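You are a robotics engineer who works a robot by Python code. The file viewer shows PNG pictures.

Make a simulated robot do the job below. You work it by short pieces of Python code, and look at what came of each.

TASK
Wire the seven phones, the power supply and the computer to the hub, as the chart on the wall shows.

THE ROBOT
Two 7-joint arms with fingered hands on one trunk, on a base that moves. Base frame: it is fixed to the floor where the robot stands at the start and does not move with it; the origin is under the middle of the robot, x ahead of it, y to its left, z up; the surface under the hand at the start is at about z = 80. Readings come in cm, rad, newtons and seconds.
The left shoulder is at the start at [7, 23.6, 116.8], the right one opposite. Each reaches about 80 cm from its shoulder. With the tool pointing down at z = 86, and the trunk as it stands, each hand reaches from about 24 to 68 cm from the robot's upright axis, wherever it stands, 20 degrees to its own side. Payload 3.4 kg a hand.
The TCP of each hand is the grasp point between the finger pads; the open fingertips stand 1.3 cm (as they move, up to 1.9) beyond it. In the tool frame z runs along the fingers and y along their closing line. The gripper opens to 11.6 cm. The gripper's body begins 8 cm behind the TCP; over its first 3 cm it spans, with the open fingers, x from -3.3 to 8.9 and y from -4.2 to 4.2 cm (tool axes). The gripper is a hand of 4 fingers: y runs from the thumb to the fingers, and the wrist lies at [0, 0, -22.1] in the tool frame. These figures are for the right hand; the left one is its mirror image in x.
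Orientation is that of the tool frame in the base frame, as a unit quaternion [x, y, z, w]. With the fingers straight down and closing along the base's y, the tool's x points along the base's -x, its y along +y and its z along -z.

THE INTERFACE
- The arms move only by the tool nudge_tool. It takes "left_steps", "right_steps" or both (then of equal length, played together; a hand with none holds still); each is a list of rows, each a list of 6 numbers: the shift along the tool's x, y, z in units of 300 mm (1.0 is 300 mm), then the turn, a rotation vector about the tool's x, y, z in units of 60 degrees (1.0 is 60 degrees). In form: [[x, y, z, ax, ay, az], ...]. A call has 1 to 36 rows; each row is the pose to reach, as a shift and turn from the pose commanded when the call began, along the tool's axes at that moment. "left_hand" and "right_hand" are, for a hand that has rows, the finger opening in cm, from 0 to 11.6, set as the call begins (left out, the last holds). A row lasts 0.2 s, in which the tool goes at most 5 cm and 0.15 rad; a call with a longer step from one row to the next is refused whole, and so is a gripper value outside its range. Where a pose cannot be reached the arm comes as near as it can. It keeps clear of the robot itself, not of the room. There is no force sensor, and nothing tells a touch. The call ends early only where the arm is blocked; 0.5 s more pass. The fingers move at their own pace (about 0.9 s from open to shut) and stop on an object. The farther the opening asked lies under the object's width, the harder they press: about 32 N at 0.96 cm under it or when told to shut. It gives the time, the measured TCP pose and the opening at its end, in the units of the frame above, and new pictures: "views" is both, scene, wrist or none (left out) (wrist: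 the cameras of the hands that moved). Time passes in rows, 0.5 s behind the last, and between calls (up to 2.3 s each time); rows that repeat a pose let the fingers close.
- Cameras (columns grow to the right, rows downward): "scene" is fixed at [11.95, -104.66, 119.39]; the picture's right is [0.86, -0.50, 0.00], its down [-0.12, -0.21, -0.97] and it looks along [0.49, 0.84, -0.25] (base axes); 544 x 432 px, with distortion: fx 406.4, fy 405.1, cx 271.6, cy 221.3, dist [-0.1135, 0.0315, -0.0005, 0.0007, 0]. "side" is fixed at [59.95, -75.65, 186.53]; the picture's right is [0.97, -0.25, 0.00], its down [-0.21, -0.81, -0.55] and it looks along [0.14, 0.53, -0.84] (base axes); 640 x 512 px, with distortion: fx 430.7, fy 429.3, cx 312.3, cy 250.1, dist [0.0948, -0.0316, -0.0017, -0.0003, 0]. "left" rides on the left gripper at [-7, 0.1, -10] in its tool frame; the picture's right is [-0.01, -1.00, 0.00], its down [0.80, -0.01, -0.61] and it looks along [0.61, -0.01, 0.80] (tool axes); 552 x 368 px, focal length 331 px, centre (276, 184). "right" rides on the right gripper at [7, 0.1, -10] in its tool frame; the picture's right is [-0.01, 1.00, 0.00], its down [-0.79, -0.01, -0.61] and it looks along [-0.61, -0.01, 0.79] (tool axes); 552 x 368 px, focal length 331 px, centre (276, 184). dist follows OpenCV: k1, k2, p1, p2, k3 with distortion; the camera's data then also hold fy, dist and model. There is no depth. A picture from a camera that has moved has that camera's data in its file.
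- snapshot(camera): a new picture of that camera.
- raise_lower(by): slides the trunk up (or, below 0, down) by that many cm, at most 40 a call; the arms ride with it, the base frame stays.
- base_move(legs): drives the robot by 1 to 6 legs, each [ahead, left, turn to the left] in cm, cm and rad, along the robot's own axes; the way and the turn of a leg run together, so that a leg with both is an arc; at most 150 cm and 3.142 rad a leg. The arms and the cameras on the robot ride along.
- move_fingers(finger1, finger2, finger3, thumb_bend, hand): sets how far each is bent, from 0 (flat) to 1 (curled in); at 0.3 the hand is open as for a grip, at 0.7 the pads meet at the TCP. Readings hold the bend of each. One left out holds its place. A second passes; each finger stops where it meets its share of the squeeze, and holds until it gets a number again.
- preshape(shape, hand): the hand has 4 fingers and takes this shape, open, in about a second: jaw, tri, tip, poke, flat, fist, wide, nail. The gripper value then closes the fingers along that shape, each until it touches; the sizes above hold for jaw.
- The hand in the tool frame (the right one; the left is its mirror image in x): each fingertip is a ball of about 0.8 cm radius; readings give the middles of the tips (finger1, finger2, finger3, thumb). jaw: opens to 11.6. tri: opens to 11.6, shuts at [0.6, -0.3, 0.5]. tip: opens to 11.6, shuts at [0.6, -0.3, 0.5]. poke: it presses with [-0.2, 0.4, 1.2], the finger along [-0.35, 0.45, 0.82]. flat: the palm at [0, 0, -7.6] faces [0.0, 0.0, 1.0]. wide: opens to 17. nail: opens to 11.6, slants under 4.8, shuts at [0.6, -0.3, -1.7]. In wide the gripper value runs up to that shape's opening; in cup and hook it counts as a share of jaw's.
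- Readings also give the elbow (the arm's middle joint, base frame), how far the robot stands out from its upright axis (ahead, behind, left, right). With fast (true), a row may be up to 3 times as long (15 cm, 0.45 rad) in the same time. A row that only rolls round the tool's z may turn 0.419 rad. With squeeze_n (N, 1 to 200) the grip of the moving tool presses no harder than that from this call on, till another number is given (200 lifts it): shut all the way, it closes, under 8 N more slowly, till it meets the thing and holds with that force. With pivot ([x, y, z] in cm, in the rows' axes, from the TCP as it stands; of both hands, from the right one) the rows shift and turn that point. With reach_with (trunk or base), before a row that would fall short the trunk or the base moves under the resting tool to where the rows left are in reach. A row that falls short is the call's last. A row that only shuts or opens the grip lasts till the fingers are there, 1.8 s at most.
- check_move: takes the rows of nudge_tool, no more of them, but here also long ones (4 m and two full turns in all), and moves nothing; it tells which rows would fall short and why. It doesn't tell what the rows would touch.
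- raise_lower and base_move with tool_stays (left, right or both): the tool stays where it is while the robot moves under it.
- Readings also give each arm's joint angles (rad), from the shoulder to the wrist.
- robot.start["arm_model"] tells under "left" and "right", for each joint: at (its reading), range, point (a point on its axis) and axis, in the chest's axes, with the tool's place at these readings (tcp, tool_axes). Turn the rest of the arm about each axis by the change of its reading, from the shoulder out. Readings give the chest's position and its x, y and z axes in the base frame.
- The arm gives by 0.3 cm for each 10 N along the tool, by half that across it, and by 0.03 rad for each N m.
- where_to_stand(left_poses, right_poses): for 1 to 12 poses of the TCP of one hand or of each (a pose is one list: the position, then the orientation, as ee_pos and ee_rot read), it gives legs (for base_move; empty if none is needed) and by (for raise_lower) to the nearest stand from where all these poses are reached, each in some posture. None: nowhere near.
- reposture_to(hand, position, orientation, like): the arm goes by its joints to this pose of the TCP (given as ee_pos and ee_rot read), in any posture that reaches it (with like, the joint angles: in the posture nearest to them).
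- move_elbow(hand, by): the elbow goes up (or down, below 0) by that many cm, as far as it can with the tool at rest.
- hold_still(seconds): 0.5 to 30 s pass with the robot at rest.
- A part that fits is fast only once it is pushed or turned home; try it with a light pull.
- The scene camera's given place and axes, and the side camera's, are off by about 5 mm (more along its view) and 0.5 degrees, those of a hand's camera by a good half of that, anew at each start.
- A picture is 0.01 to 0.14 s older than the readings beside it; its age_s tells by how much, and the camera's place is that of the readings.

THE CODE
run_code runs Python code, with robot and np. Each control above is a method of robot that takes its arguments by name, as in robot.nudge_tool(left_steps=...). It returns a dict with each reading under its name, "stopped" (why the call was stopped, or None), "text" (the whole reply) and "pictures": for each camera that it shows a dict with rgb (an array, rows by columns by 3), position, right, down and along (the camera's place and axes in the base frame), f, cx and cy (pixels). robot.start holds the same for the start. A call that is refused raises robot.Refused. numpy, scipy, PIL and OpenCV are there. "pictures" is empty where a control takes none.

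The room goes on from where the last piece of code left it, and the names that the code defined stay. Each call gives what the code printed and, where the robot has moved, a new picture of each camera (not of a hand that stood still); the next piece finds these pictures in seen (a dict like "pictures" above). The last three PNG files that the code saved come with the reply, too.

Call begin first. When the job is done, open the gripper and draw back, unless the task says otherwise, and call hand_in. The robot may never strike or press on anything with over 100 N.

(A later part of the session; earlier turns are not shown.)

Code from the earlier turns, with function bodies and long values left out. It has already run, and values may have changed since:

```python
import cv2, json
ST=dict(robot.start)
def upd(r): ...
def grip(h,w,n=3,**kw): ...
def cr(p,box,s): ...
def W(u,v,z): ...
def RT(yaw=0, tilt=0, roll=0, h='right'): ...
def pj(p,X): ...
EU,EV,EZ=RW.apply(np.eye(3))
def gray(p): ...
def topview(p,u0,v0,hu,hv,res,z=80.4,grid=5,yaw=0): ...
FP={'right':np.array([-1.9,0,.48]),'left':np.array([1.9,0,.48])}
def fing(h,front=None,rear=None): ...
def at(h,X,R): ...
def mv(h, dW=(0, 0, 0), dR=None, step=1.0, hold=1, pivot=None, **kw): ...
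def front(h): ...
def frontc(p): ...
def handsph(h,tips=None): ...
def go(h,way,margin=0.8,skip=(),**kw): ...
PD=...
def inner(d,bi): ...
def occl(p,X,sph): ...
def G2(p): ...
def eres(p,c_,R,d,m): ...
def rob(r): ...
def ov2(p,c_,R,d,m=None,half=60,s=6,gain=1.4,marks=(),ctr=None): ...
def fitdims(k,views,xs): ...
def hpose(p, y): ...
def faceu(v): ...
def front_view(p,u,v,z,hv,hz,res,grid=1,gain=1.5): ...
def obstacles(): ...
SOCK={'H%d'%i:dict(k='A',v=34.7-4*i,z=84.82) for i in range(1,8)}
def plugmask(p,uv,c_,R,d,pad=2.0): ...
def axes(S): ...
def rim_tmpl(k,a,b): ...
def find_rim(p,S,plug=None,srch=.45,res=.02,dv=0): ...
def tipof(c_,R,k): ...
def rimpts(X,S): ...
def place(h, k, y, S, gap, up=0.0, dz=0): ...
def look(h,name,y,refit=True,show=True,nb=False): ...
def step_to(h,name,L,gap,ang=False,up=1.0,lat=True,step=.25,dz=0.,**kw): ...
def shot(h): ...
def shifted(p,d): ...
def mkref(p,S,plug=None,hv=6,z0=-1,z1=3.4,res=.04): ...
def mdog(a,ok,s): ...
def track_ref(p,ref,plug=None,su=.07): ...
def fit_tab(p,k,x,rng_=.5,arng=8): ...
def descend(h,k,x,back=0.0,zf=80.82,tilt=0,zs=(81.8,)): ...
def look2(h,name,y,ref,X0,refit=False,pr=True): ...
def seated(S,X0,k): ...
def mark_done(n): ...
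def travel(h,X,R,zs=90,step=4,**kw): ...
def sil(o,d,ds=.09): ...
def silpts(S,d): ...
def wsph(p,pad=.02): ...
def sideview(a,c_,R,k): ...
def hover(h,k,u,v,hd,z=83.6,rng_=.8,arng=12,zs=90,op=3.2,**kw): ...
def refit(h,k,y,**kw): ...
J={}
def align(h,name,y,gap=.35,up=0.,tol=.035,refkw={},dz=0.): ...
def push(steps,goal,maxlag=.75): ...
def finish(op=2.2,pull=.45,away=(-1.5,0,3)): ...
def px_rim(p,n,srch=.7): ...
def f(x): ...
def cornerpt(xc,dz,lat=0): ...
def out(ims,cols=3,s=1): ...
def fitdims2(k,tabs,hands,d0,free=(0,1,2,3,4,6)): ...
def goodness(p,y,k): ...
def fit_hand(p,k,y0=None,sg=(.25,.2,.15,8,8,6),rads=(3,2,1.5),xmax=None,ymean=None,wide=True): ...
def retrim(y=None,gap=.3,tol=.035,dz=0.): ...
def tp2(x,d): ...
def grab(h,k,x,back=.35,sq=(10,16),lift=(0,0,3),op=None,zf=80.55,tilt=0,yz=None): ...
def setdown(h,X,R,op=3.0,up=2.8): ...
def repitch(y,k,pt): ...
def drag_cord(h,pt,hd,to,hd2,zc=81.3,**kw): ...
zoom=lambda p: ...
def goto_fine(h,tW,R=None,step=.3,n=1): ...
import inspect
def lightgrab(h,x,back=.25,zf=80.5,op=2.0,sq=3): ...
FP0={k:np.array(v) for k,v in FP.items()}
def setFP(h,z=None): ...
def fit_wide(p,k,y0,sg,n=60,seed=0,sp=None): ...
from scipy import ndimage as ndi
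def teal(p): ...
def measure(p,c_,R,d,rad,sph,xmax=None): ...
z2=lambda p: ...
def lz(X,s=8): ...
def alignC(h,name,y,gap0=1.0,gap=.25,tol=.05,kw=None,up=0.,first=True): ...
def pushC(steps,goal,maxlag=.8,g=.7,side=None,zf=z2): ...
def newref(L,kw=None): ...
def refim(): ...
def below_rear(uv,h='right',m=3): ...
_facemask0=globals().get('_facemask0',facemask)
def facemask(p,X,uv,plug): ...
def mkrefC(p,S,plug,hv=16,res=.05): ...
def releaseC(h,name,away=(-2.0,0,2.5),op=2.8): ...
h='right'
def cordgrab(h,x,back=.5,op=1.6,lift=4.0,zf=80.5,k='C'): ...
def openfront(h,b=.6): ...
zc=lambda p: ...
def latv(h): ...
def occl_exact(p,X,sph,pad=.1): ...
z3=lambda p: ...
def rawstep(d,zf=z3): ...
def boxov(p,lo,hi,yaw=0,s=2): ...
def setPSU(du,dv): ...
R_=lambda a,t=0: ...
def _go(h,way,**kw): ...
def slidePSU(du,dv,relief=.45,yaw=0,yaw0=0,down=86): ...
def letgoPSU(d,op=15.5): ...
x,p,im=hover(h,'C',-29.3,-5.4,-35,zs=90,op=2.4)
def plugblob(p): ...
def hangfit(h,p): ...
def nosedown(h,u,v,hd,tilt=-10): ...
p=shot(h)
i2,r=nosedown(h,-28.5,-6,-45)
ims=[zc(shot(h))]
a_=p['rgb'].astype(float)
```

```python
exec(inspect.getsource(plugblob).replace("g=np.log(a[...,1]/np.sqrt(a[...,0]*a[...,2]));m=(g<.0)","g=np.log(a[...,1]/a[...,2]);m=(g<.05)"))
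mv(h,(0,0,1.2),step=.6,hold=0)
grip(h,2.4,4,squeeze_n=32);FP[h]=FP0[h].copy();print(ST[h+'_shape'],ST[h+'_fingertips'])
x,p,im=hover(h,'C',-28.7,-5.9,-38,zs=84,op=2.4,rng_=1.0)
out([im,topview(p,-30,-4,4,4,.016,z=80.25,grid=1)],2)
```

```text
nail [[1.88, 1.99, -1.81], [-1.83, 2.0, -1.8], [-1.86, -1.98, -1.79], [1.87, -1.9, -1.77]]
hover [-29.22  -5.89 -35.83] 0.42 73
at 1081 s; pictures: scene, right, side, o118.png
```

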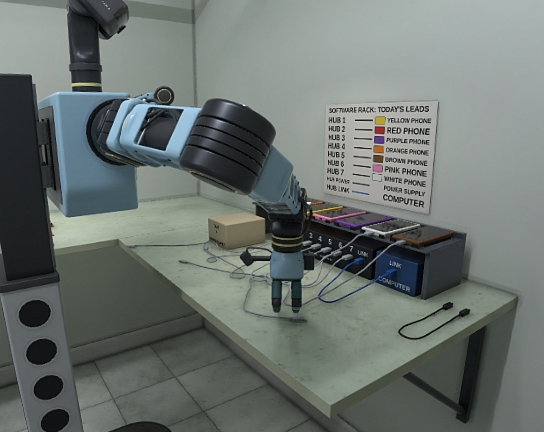

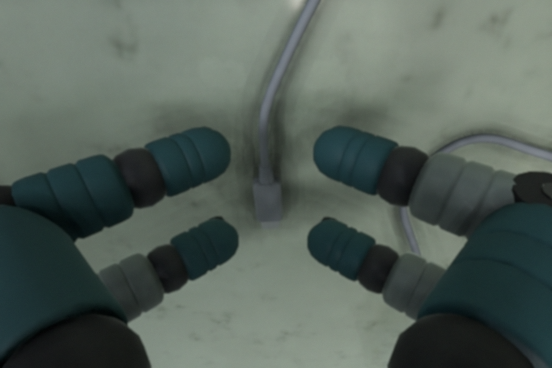

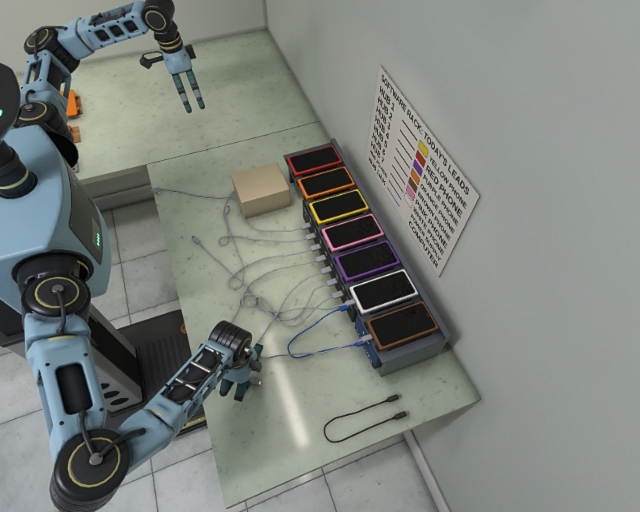

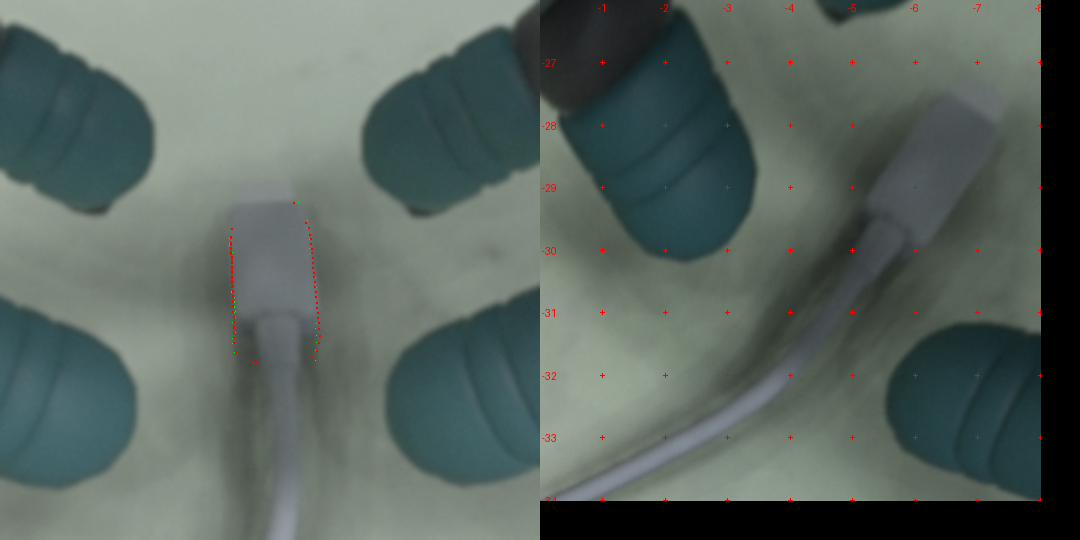

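```python
def cordgrab2(h,x,back=.5,op=1.6,lift=5.2,zf=80.5):
    grip(h,op,3,squeeze_n=32);a=np.radians(x[2])
    for z in(81.8,zf):
        p=shot(h);d=np.array([x[0]-back*np.cos(a),x[1]-back*np.sin(a),z])-(frontc(p)+front(h))/2
        mv(h,d,RT(x[2],0,h=h)*p['tR'].inv(),step=1.0,hold=1)
    zz=lambda:cr(shot(h),(206,90,346,260),2.54)
    ims=[zz()];grip(h,0,6,squeeze_n=10);print(ST[h+'_fingertips']);ims.append(zz())
    mv(h,(0,0,lift),step=.8,hold=0);ims.append(zz());print(ST[h+'_fingertips'])
    return ims
ims=cordgrab2(h,(-28.85,-6.1,-36.5))
openfront(h);p=shot(h);ims.append(zc(p));hangfit(h,p)
out(ims,4)
```

```text
[[1.86, 0.85, -1.89], [-1.94, 1.14, -1.89], [-1.89, -1.19, -1.89], [1.97, -0.67, -1.91]]
[[1.93, 0.78, -1.77], [-1.91, 1.09, -1.77], [-1.95, -1.07, -1.9], [1.92, -0.68, -1.73]]
[[1.93, 0.78, -1.77], [-1.89, 2.19, 0.53], [-1.89, -2.37, 0.43], [1.92, -0.68, -1.73]]
 blob {'top': 152.0, 'bot': 179.0, 'cx': 266.0, 'cy': 165.5, 'wmax': 31.0} lat 0.50 up -0.18
at 1093 s; pictures: scene, right, side, o119.png
```

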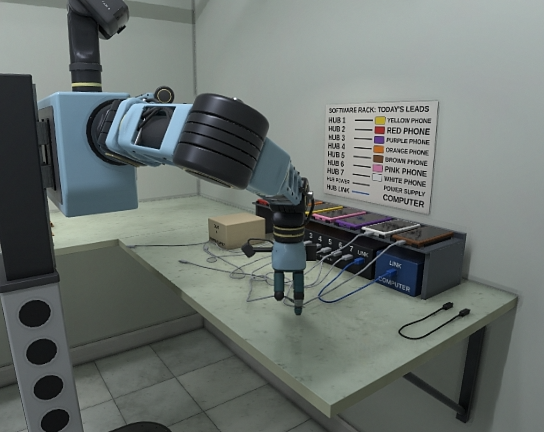

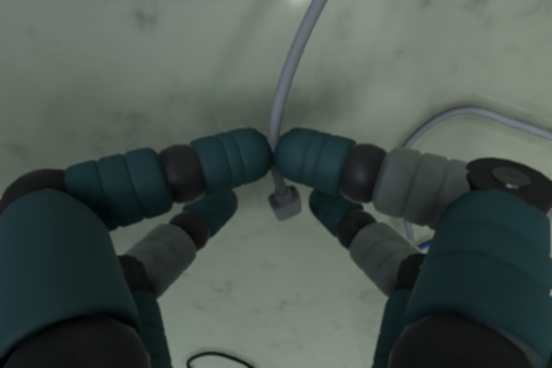

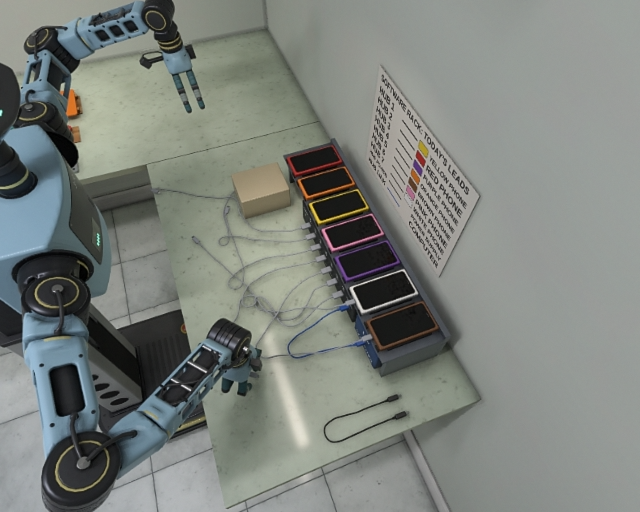

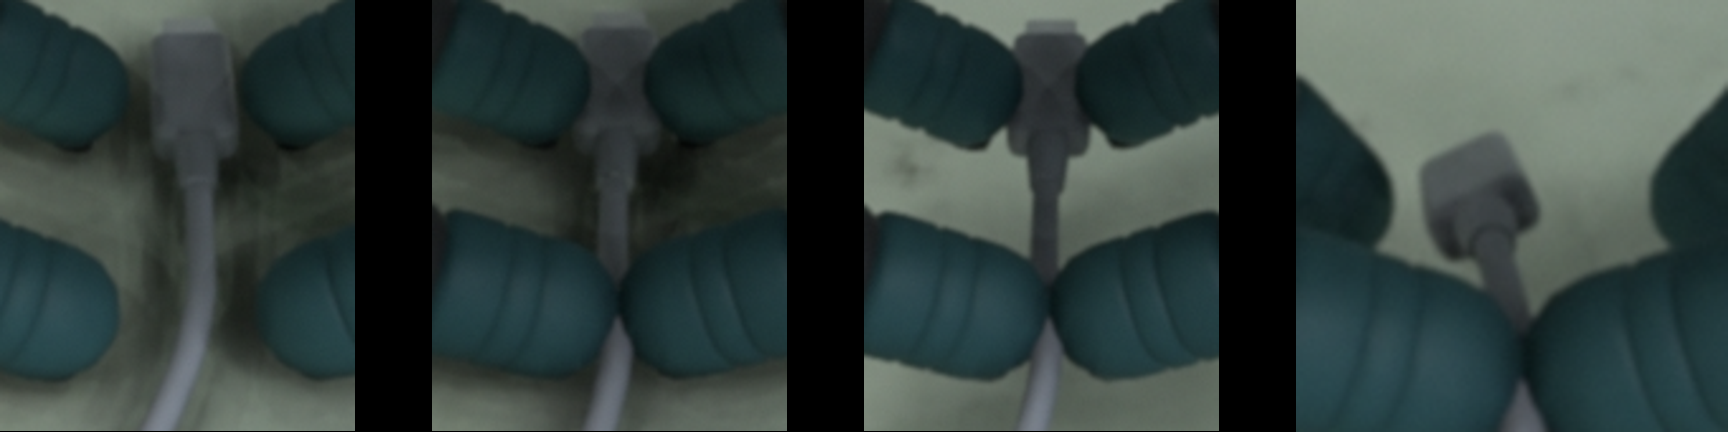

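```python
ims,r=nosedown(h,-28.3,-6.4,-38)
out(ims,3)
```

```text
blob {'top': 151.0, 'bot': 179.0, 'cx': 267.0, 'cy': 164.7, 'wmax': 32.0} lat 0.45 up -0.15
 blob {'top': 149.0, 'bot': 179.0, 'cx': 266.7, 'cy': 164.0, 'wmax': 32.0} lat 0.46 up -0.12
 blob {'top': 146.0, 'bot': 178.0, 'cx': 266.3, 'cy': 161.7, 'wmax': 33.0} lat 0.48 up -0.02
at 1096 s; pictures: scene, right, side, o120.png
```

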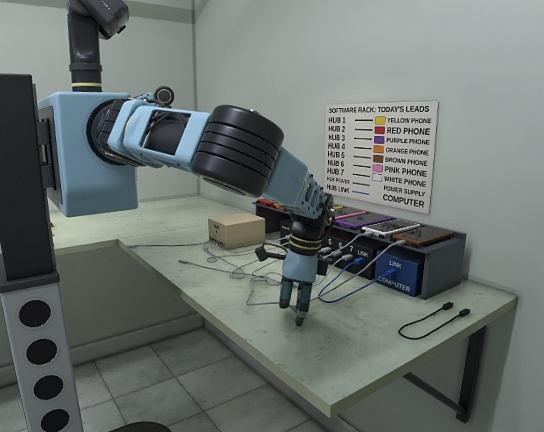

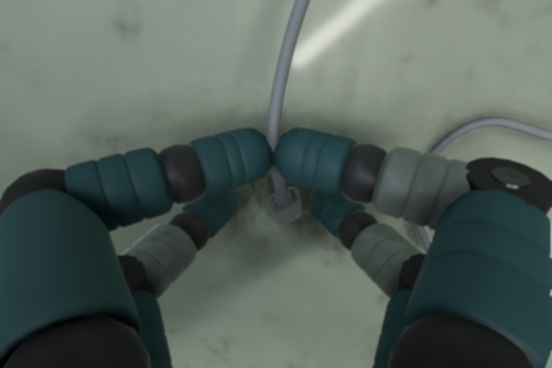

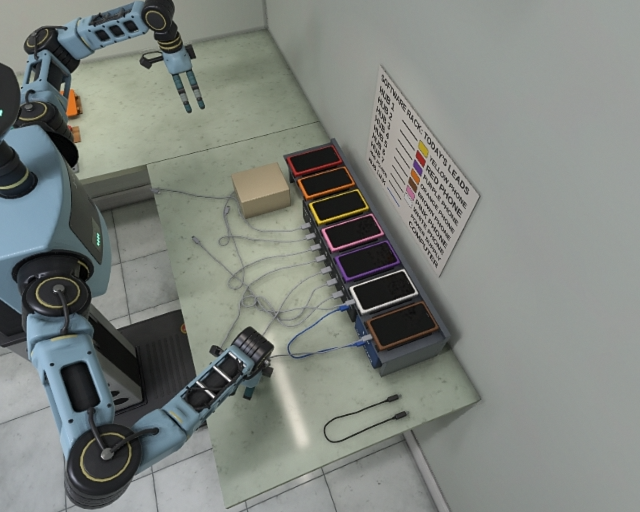

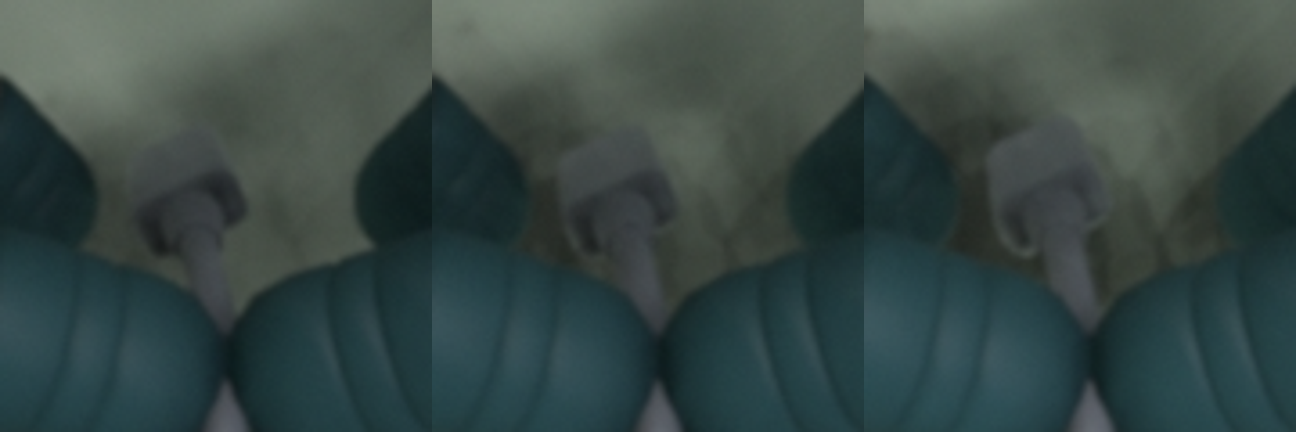

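```python
upd(robot.nudge_tool(right_steps=[[0]*6],squeeze_n=8))
ims=[]
fing(h,front=.85);print(ST[h+'_fingertips']);ims.append(zc(shot(h)))
upd(robot.hold_still(seconds=1.5));print(ST[h+'_fingertips']);ims.append(zc(shot(h)))
out(ims,3)
```

```text
[[1.93, 0.78, -1.77], [-1.94, 2.0, 0.49], [-1.93, -1.98, 0.46], [1.92, -0.68, -1.73]]
[[1.93, 0.78, -1.77], [-1.91, 2.06, 0.46], [-1.94, -2.07, 0.46], [1.92, -0.68, -1.73]]
at 1099 s; pictures: scene, side, o121.png
```

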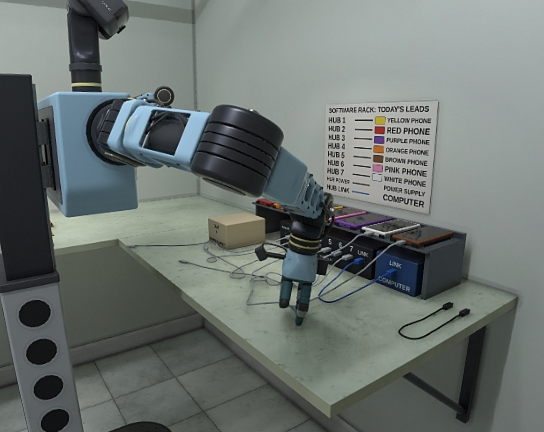

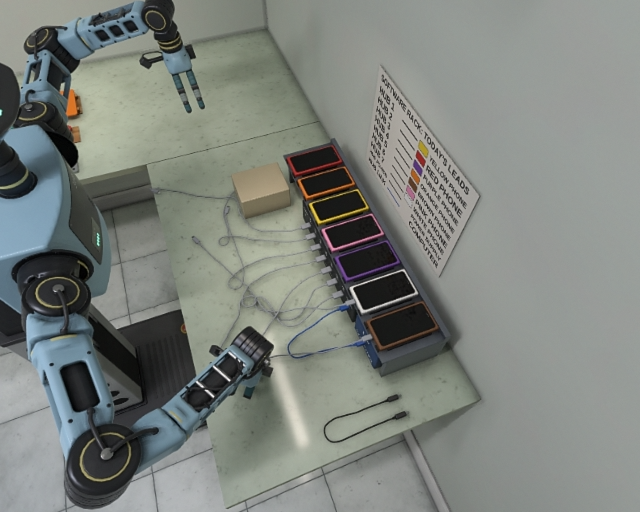

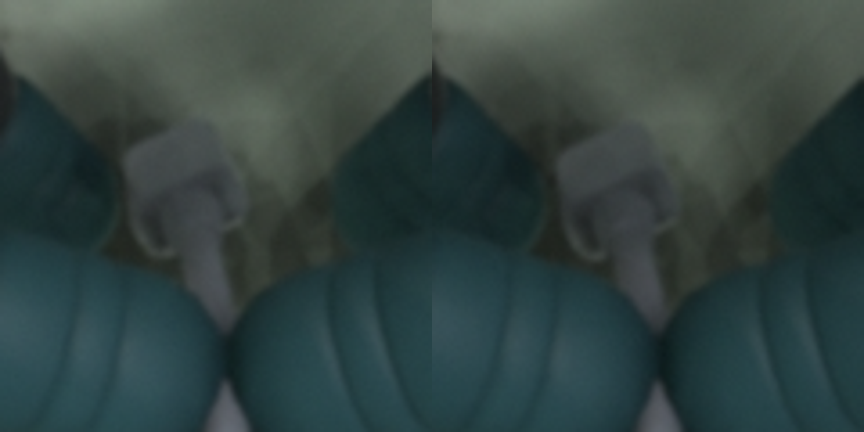

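```python
print(front(h),frontc(shot(h)))
mv(h,(0,0,.2),step=.3,hold=0,squeeze_n=14)
ims=[zc(shot(h))];print(ST[h+'_fingertips'])
fing(h,front=.85);print(ST[h+'_fingertips']);ims.append(zc(shot(h)))
upd(robot.hold_still(seconds=1.5));print(ST[h+'_fingertips']);ims.append(zc(shot(h)))
out(ims,3)
```

```text
[-28.774  -5.968  81.275] [-28.657  -6.045  81.26 ]
[[1.93, 0.78, -1.77], [-1.92, 2.05, 0.51], [-1.89, -2.15, 0.45], [1.92, -0.68, -1.73]]
[[1.93, 0.78, -1.77], [-1.93, 1.48, 0.44], [-1.86, -0.88, 0.19], [1.92, -0.68, -1.73]]
[[1.93, 0.78, -1.77], [-1.93, 1.48, 0.44], [-1.86, -0.88, 0.19], [1.92, -0.68, -1.73]]
at 1103 s; pictures: scene, side, o122.png
```

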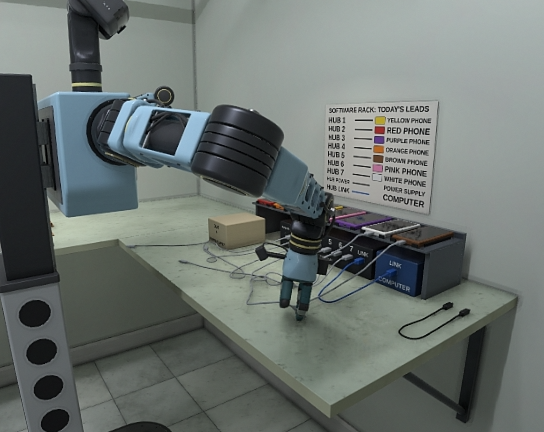

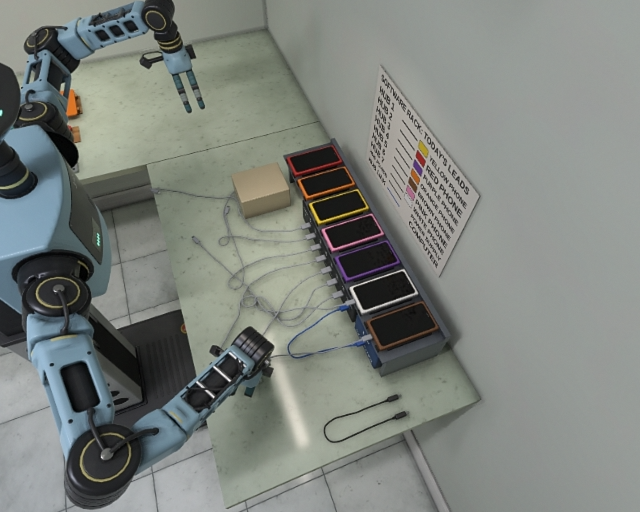

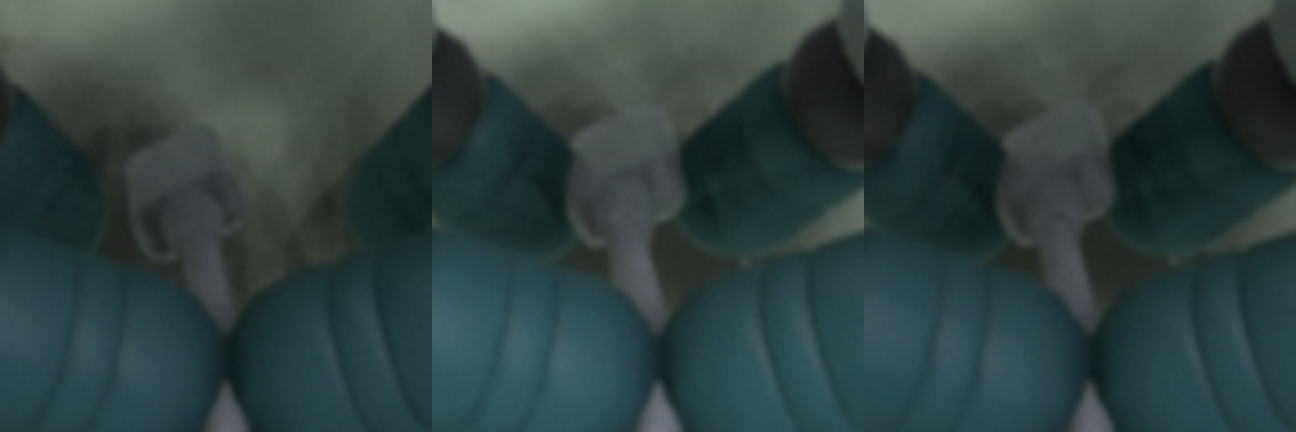

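```python
mv(h,(0,0,.8),step=.5,hold=0,squeeze_n=24)
ims=[zc(shot(h))];print(ST[h+'_fingertips'])
fing(h,front=.85);print(ST[h+'_fingertips']);ims.append(zc(shot(h)))
upd(robot.hold_still(seconds=3));print(ST[h+'_fingertips']);ims.append(zc(shot(h)))
out(ims,3)
```

```text
[[1.93, 0.78, -1.77], [-1.93, 1.48, 0.44], [-1.86, -0.88, 0.19], [1.92, -0.68, -1.73]]
[[1.93, 0.78, -1.77], [-1.94, 1.04, 0.22], [-1.88, -0.21, -0.07], [1.92, -0.68, -1.73]]
[[1.93, 0.78, -1.77], [-1.94, 1.04, 0.22], [-1.88, -0.21, -0.07], [1.92, -0.68, -1.73]]
at 1108 s; pictures: scene, right, side, o123.png
```

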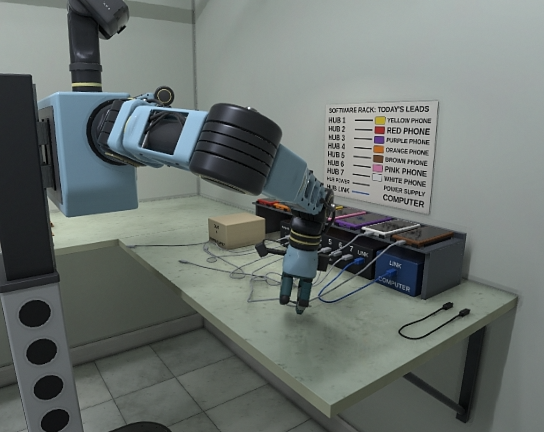

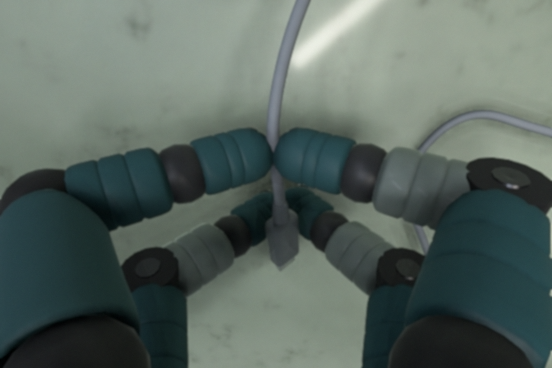

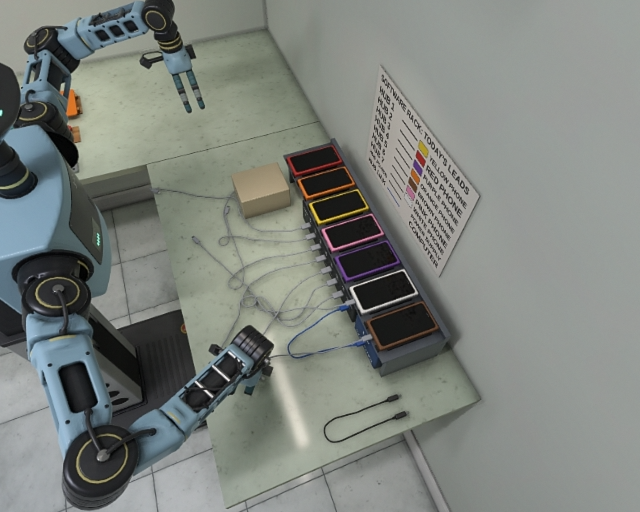

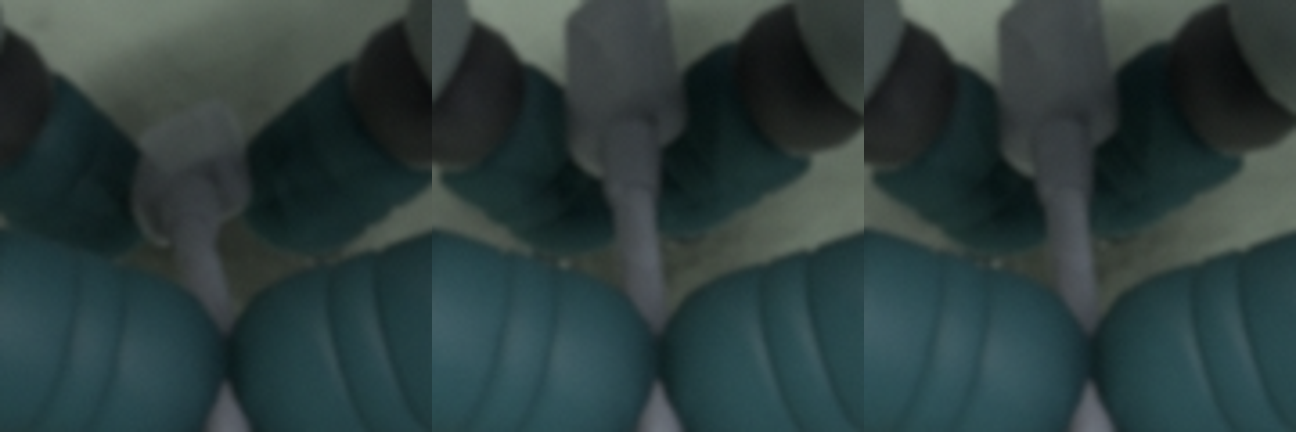

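```python
fing(h,front=.6);fing(h,front=.6);ims=[zc(shot(h))]
go(h,[at(h,W(-28,-6.6,81.9),RT(-38,5)),at(h,W(-28.8,-6.0,81.3),RT(-38,15))],step=.8,hold=0,quiet=True,skip=('table',))
ims.append(zc(shot(h)))
grip(h,2.4,4,squeeze_n=32);FP[h]=FP0[h].copy()
x,p,im=hover(h,'C',-28.7,-6.1,-33,zs=84,op=2.4,rng_=1.0)
out(ims+[im,topview(p,-30,-4,4,4,.016,z=80.25,grid=1)],4)
```

```text
hover [-29.04  -6.02 -27.69] 0.53 70
at 1113 s; pictures: scene, right, side, o124.png
```

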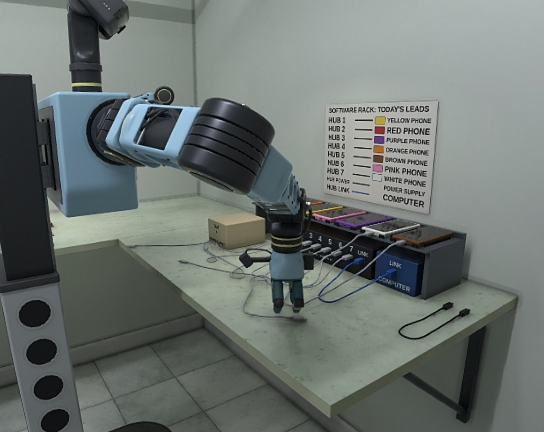

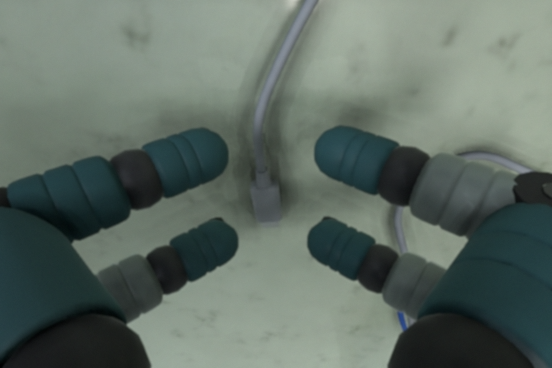

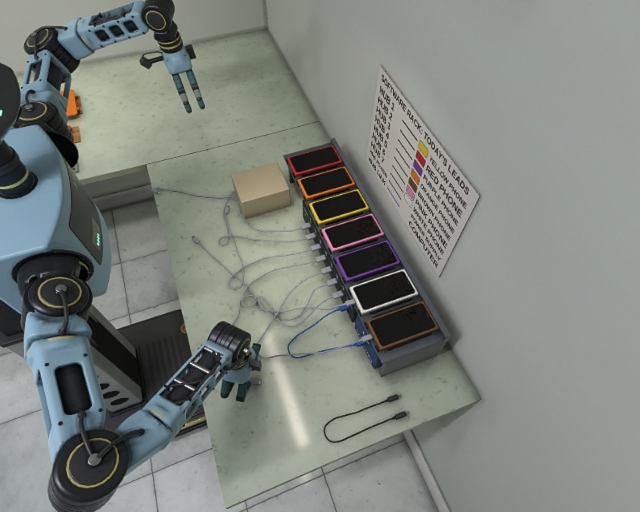

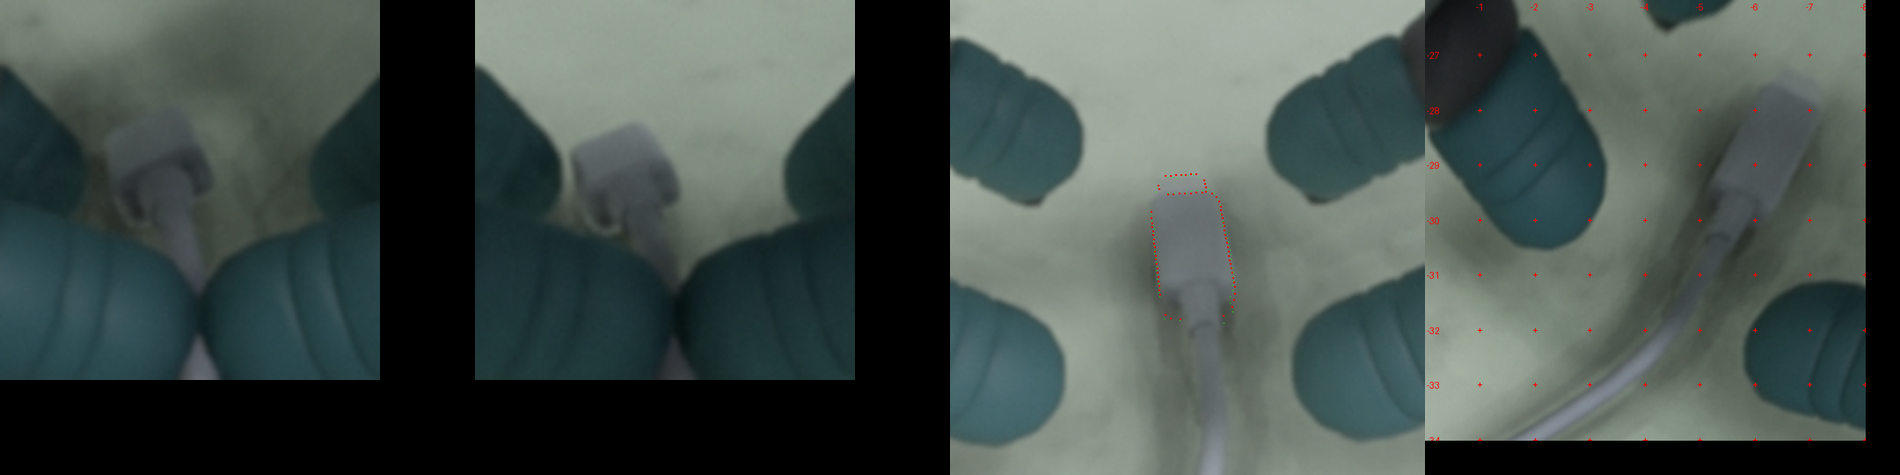

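```python
ims=cordgrab2(h,(-28.85,-6.1,-30),back=.45,op=1.9,lift=1.6,zf=80.45)
p=shot(h);y,m,sd,rms=fit_hand(p,'C',[.4,0,-.42,0,3,0],sg=(.2,.15,.08,5,6,5));print(y,rms);ims.append(ov2(p,*hpose(p,y),PD['C'],m,54,4))
grip(h,0,3,squeeze_n=16);print(ST[h+'_fingertips']);upd(robot.hold_still(seconds=2));print(ST[h+'_fingertips'])
p=shot(h);y,m,sd,rms=fit_hand(p,'C',y,sg=(.2,.15,.1,5,6,5));print(y,rms);ims.append(ov2(p,*hpose(p,y),PD['C'],m,54,4))
out(ims,5)
```

```text
[[1.83, 0.77, -1.83], [-1.88, 1.25, -1.81], [-1.93, -1.14, -1.84], [1.88, -0.74, -1.73]]
[[1.91, 0.88, -1.67], [-1.88, 1.25, -1.81], [-1.86, -1.12, -1.82], [1.88, -0.74, -1.73]]
[ 0.623 -0.029 -0.376 -1.634  8.447 -0.619] 0.4336672830573778
[[1.87, 0.74, -1.81], [-1.92, 1.06, -1.8], [-1.93, -1.11, -1.79], [1.93, -0.58, -1.75]]
[[1.87, 0.74, -1.81], [-1.92, 1.06, -1.8], [-1.93, -1.11, -1.79], [1.93, -0.58, -1.75]]
[ 0.603 -0.022 -0.328 -0.542  9.234 -0.813] 0.26364668767415
at 1121 s; pictures: scene, right, side, o125.png
```

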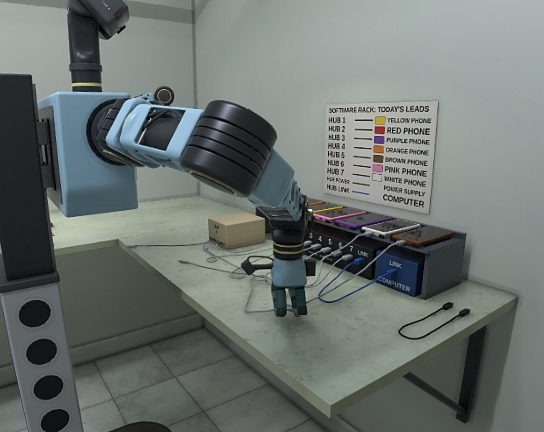

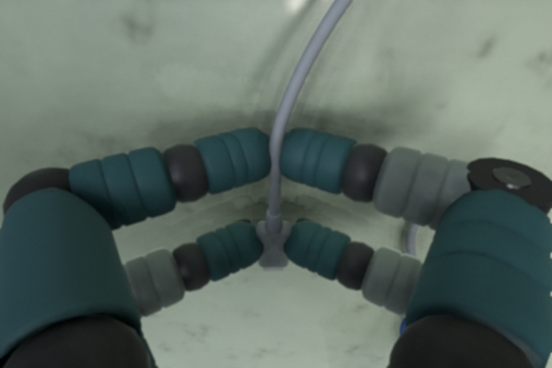

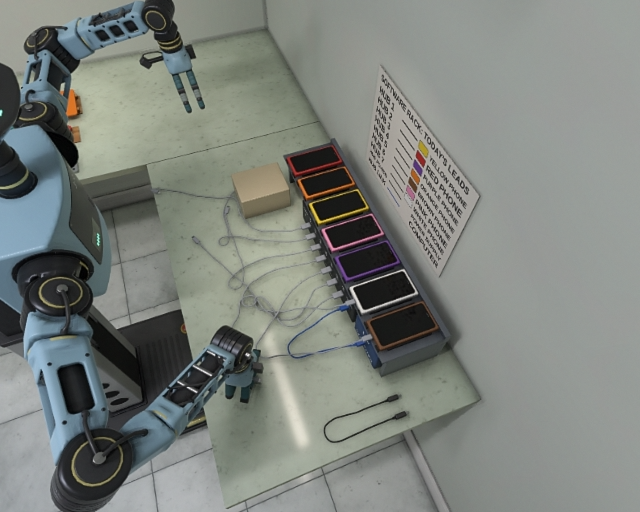

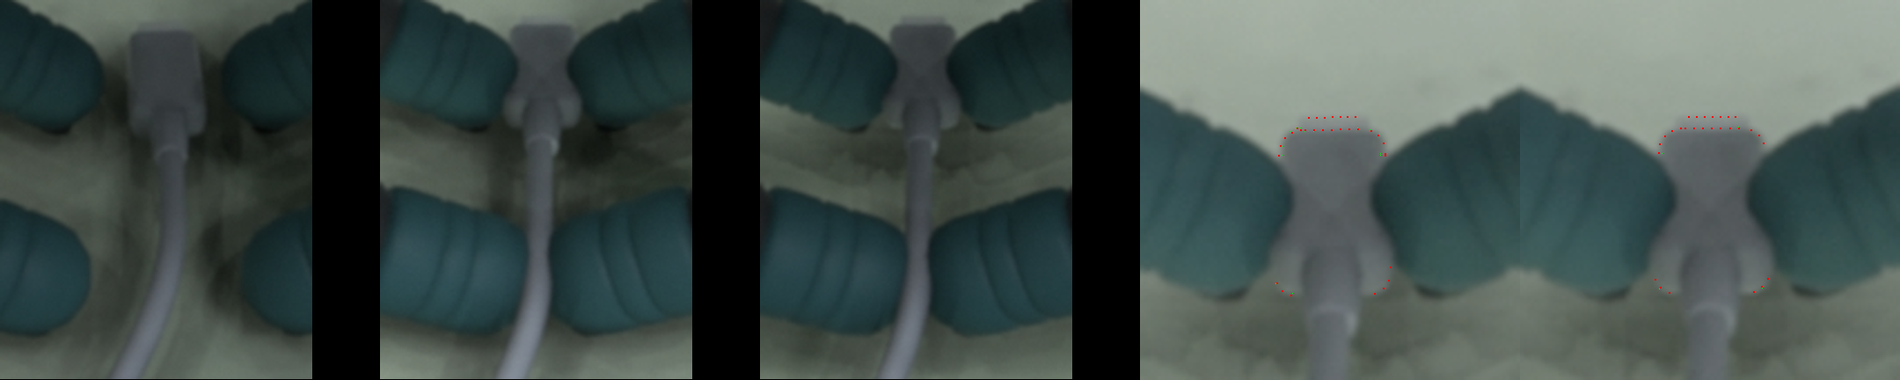

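```python
def mkrefT(p,S,plug,hv=4.6,res=.04):
    en,el,ez=axes(S);C=W(S['u'],S['v'],S['z']);A=np.arange(-hv,hv,res)
    B=np.arange(-.7,.68,res);D=np.arange(0,7,res*1.6)
    X=np.concatenate([C+A[None,:,None]*el+B[:,None,None]*ez,C+.68*ez+A[None,:,None]*el+D[:,None,None]*en])
    uv=pj(p,X).astype(np.float32);a=cv2.remap(np.log(gray(p)+10),uv[...,0],uv[...,1],cv2.INTER_CUBIC)
    DD=np.r_[B*0-1,D][:,None]+0*A;AA=np.abs(A)[None]+0*DD
    ok=facemask(p,X,uv,plug)&(((DD>.15)&(DD<1.3)&(AA<3.6))|((DD>.15)&(AA>2.7)&(AA<3.6)))
    return dict(X=X,a=a,ok=ok)
def newref(L,kw=None):
    S=SOCK[J['name']];pl_=(*hpose(L['p'],J['y']),PD[S['k']])
    if S['k']=='C': J['ref']=mkrefC(L['p'],S,pl_) if J.get('modeC') else mkrefT(L['p'],S,pl_)
    else: J['ref']=mkref(L['p'],S,pl_,**(kw or {}))
name='pink';S=SOCK[name];k='C';J['modeC']=False
tgt=place(h,k,y,S,1.5,0)
go(h,[at(h,W(-29,-3,88),RT(-25,0)),at(h,W(-28,8,94),RT(0,0)),at(h,W(-20,18,95),RT(0,5))],step=2.5,hold=1,quiet=True)
y,im=refit(h,'C',y,sg=(.1,.1,.05,4,5,4));ims=[im];print(ST[h+'_fingertips'])
tgt=place(h,k,y,S,1.5,0)
go(h,[(tgt[0]-3*EU+.5*EZ,tgt[1]),tgt],step=2.5,hold=1,quiet=True)
L=look(h,name,y,refit=False);ims.append(L['im'][80:520,80:520]);J.update(h=h,name=name,y=y);newref(L);ims.append(cv2.resize(refim(),None,fx=2,fy=2))
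out(ims,3)
```

```text
fit [ 0.64 -0.02 -0.31 -2.4   9.03 -0.89] rms 0.35 25
[[1.87, 0.74, -1.81], [-1.92, 1.06, -1.8], [-1.93, -1.11, -1.79], [1.93, -0.58, -1.75]]
pink tip-socket [-1.194  0.263 -0.395] ang [-0.  -0.1  0.4] rim [0.8 1. ] [-0.106 -0.035] y [ 0.64 -0.02 -0.31 -2.4   9.03 -0.89]
at 1130 s; pictures: scene, right, side, o126.png
```

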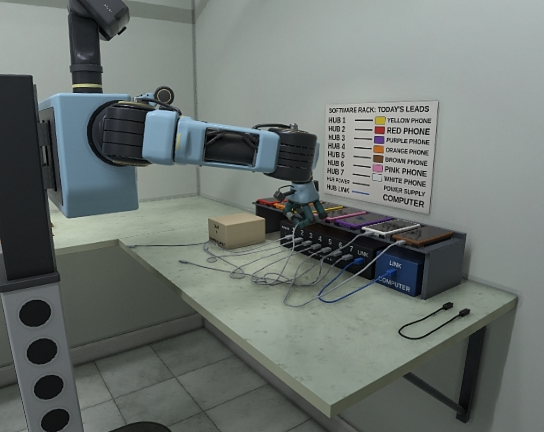

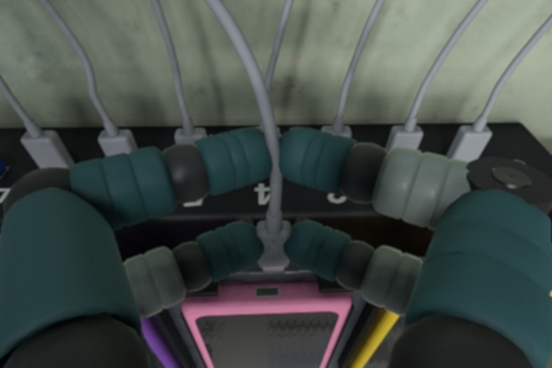

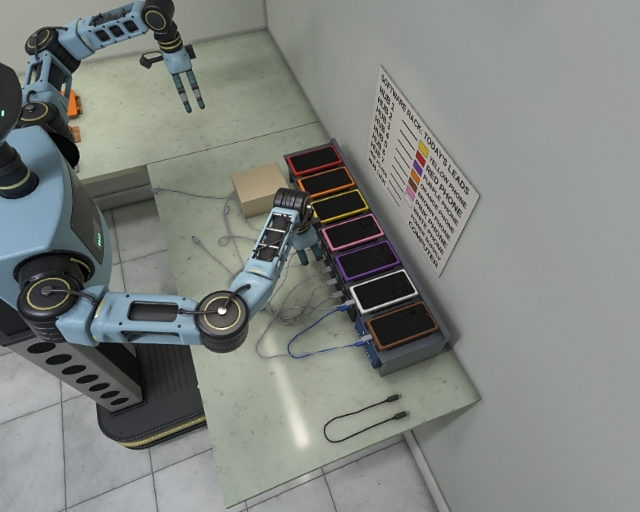

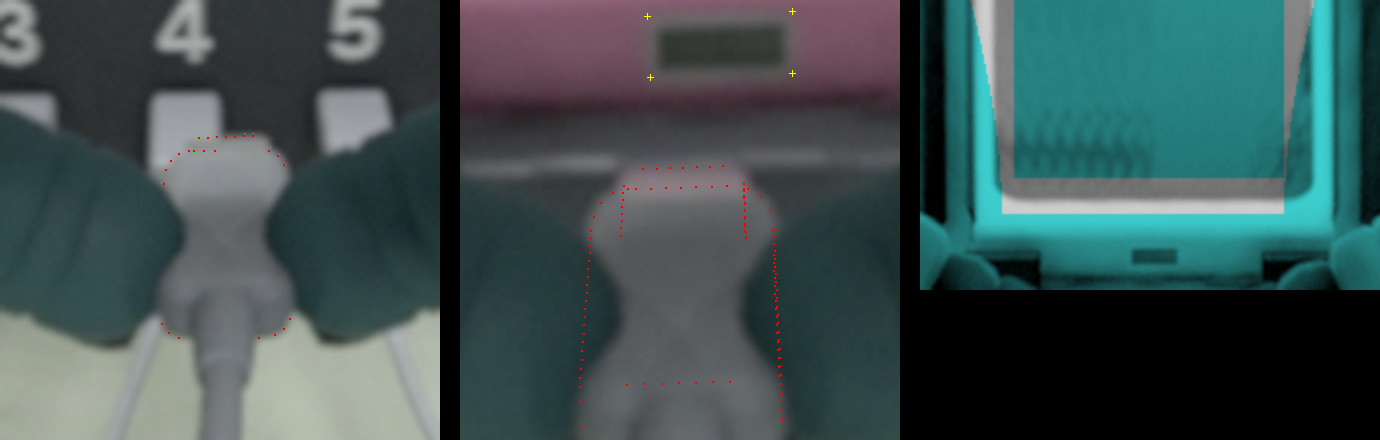

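```python
def facemask(p,X,uv,plug):
    if J.get('modeT'):
        dx=np.abs(uv[...,0]-276)
        return (uv[...,1]>3)&(uv[...,1]<np.interp(dx,[0,40,110],[88,86,70]))&(dx<np.interp(uv[...,1],[0,50,80],[112,112,100]))
    ok=_facemask0(p,X,uv,plug)
    if J.get('modeC'): ok=np.where(X[...,2]<89,below_rear(uv,p['h'])&(np.abs(uv[...,0]-276)>24),ok)
    return ok
J['modeT']=True
y[3]=-1.0
ims=alignC(h,name,y,first=False,gap0=.8)
L=J['L'];X2,sc2=find_rim(L['p'],S,(*hpose(L['p'],y),PD['C']));print('direct',axes(S)@(X2-J['X0']),sc2)
ims.append(cv2.resize(refim(),None,fx=1.5,fy=1.5))
out(ims,3)
```

```text
pink tip-socket [-1.194  0.263 -0.396] ang [ 1.4 -0.1  0.4] rim [0.8 1. ] [-0.106 -0.033] y [ 0.64 -0.02 -0.31 -1.    9.03 -0.89]
pink tip-socket [-0.859  0.     0.259] ang [ 0.2  0.  -0.1] rim [0.89 0.53] [-0.068 -0.014] y [ 0.64 -0.02 -0.31 -1.    9.03 -0.89]
pink off [-0.28 -0.05 -0.02] ang [0.1 0.  0. ] trk 0.99 [-0.04 -0.17  0.12] y 
direct [ 0.    -0.022  0.014] (np.float64(0.8597932169237292), np.float64(0.5038326620761334))
at 1132 s; pictures: scene, right, side, o127.png
```

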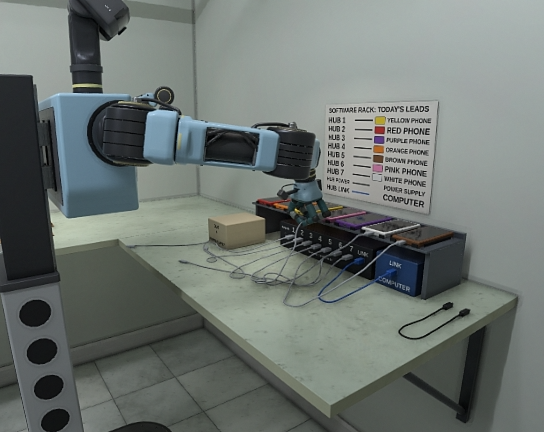

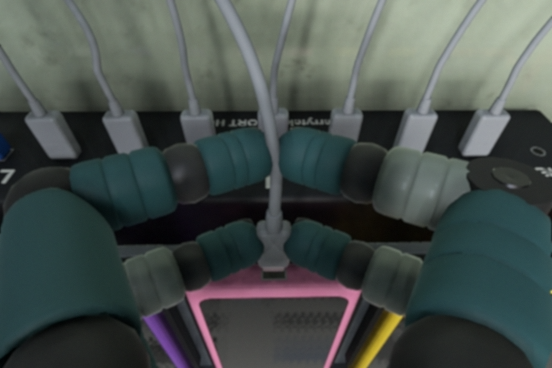

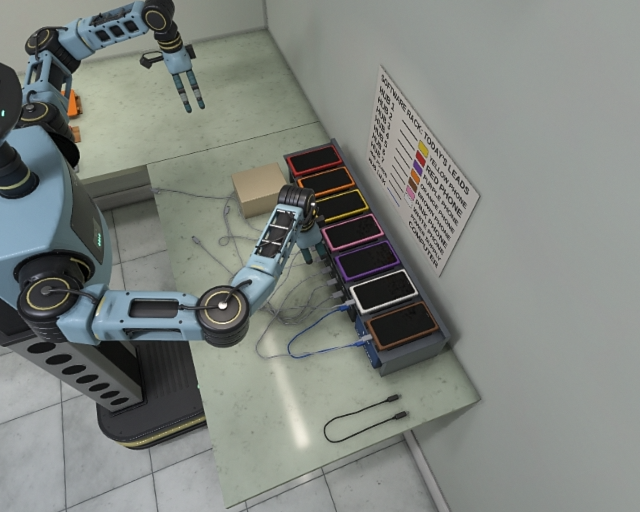

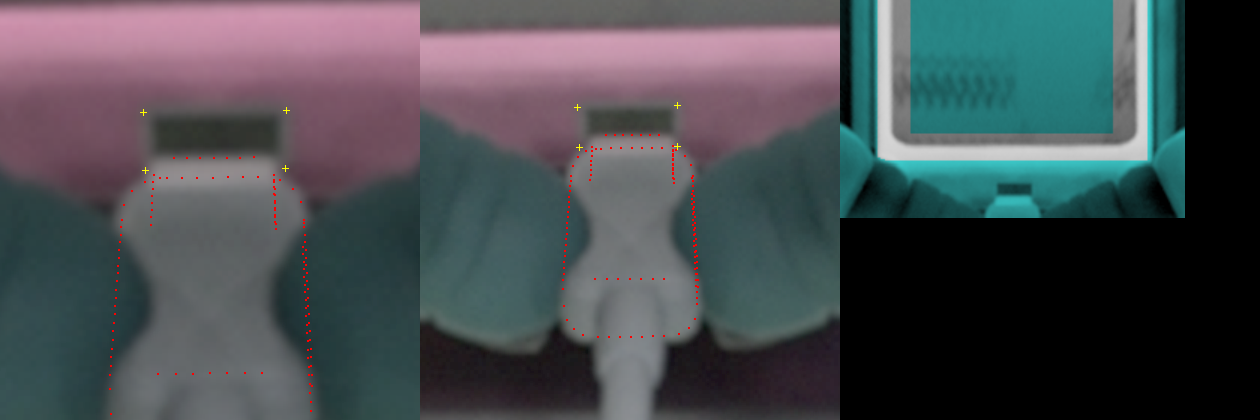

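```python
z4=lambda p:(255*(cr(p,(241,70,311,160),4.6)/255.)**(1/1.4)).astype(np.uint8)
ims2=pushC([.3,.25,.2,.2,.2,.15],goal=.68,maxlag=.5,zf=z4)
out(ims2,6)
```

```text
pink off [-0.02 -0.04  0.03] ang [ 0.2 -0.   0. ] trk 0.99 [ 0.05 -0.05  0.07] y 
pink off [ 0.15 -0.01 -0.04] ang [ 0.2 -0.1 -0. ] trk 0.99 [ 0.1   0.04 -0.02] y 
pink off [0.29 0.02 0.  ] ang [ 0.3 -0.   0. ] trk 0.99 [-0.06 -0.12  0.04] y 
pink off [0.36 0.   0.01] ang [ 0.3 -0.1  0.1] trk 0.99 [ 0.07  0.02 -0.09] y 
pink off [ 0.5  -0.01  0.02] ang [ 0.1 -0.1  0. ] trk 0.99 [-0.05  0.03  0.03] y 
pink off [0.61 0.01 0.  ] ang [ 0.2 -0.2  0.1] trk 0.99 [-0.07 -0.09  0.03] y 
 lag 0.41 [[1.87, 0.74, -1.81], [-1.92, 1.06, -1.8], [-1.93, -1.11, -1.79], [1.93, -0.58, -1.75]]
at 1137 s; pictures: scene, right, side, o128.png
```

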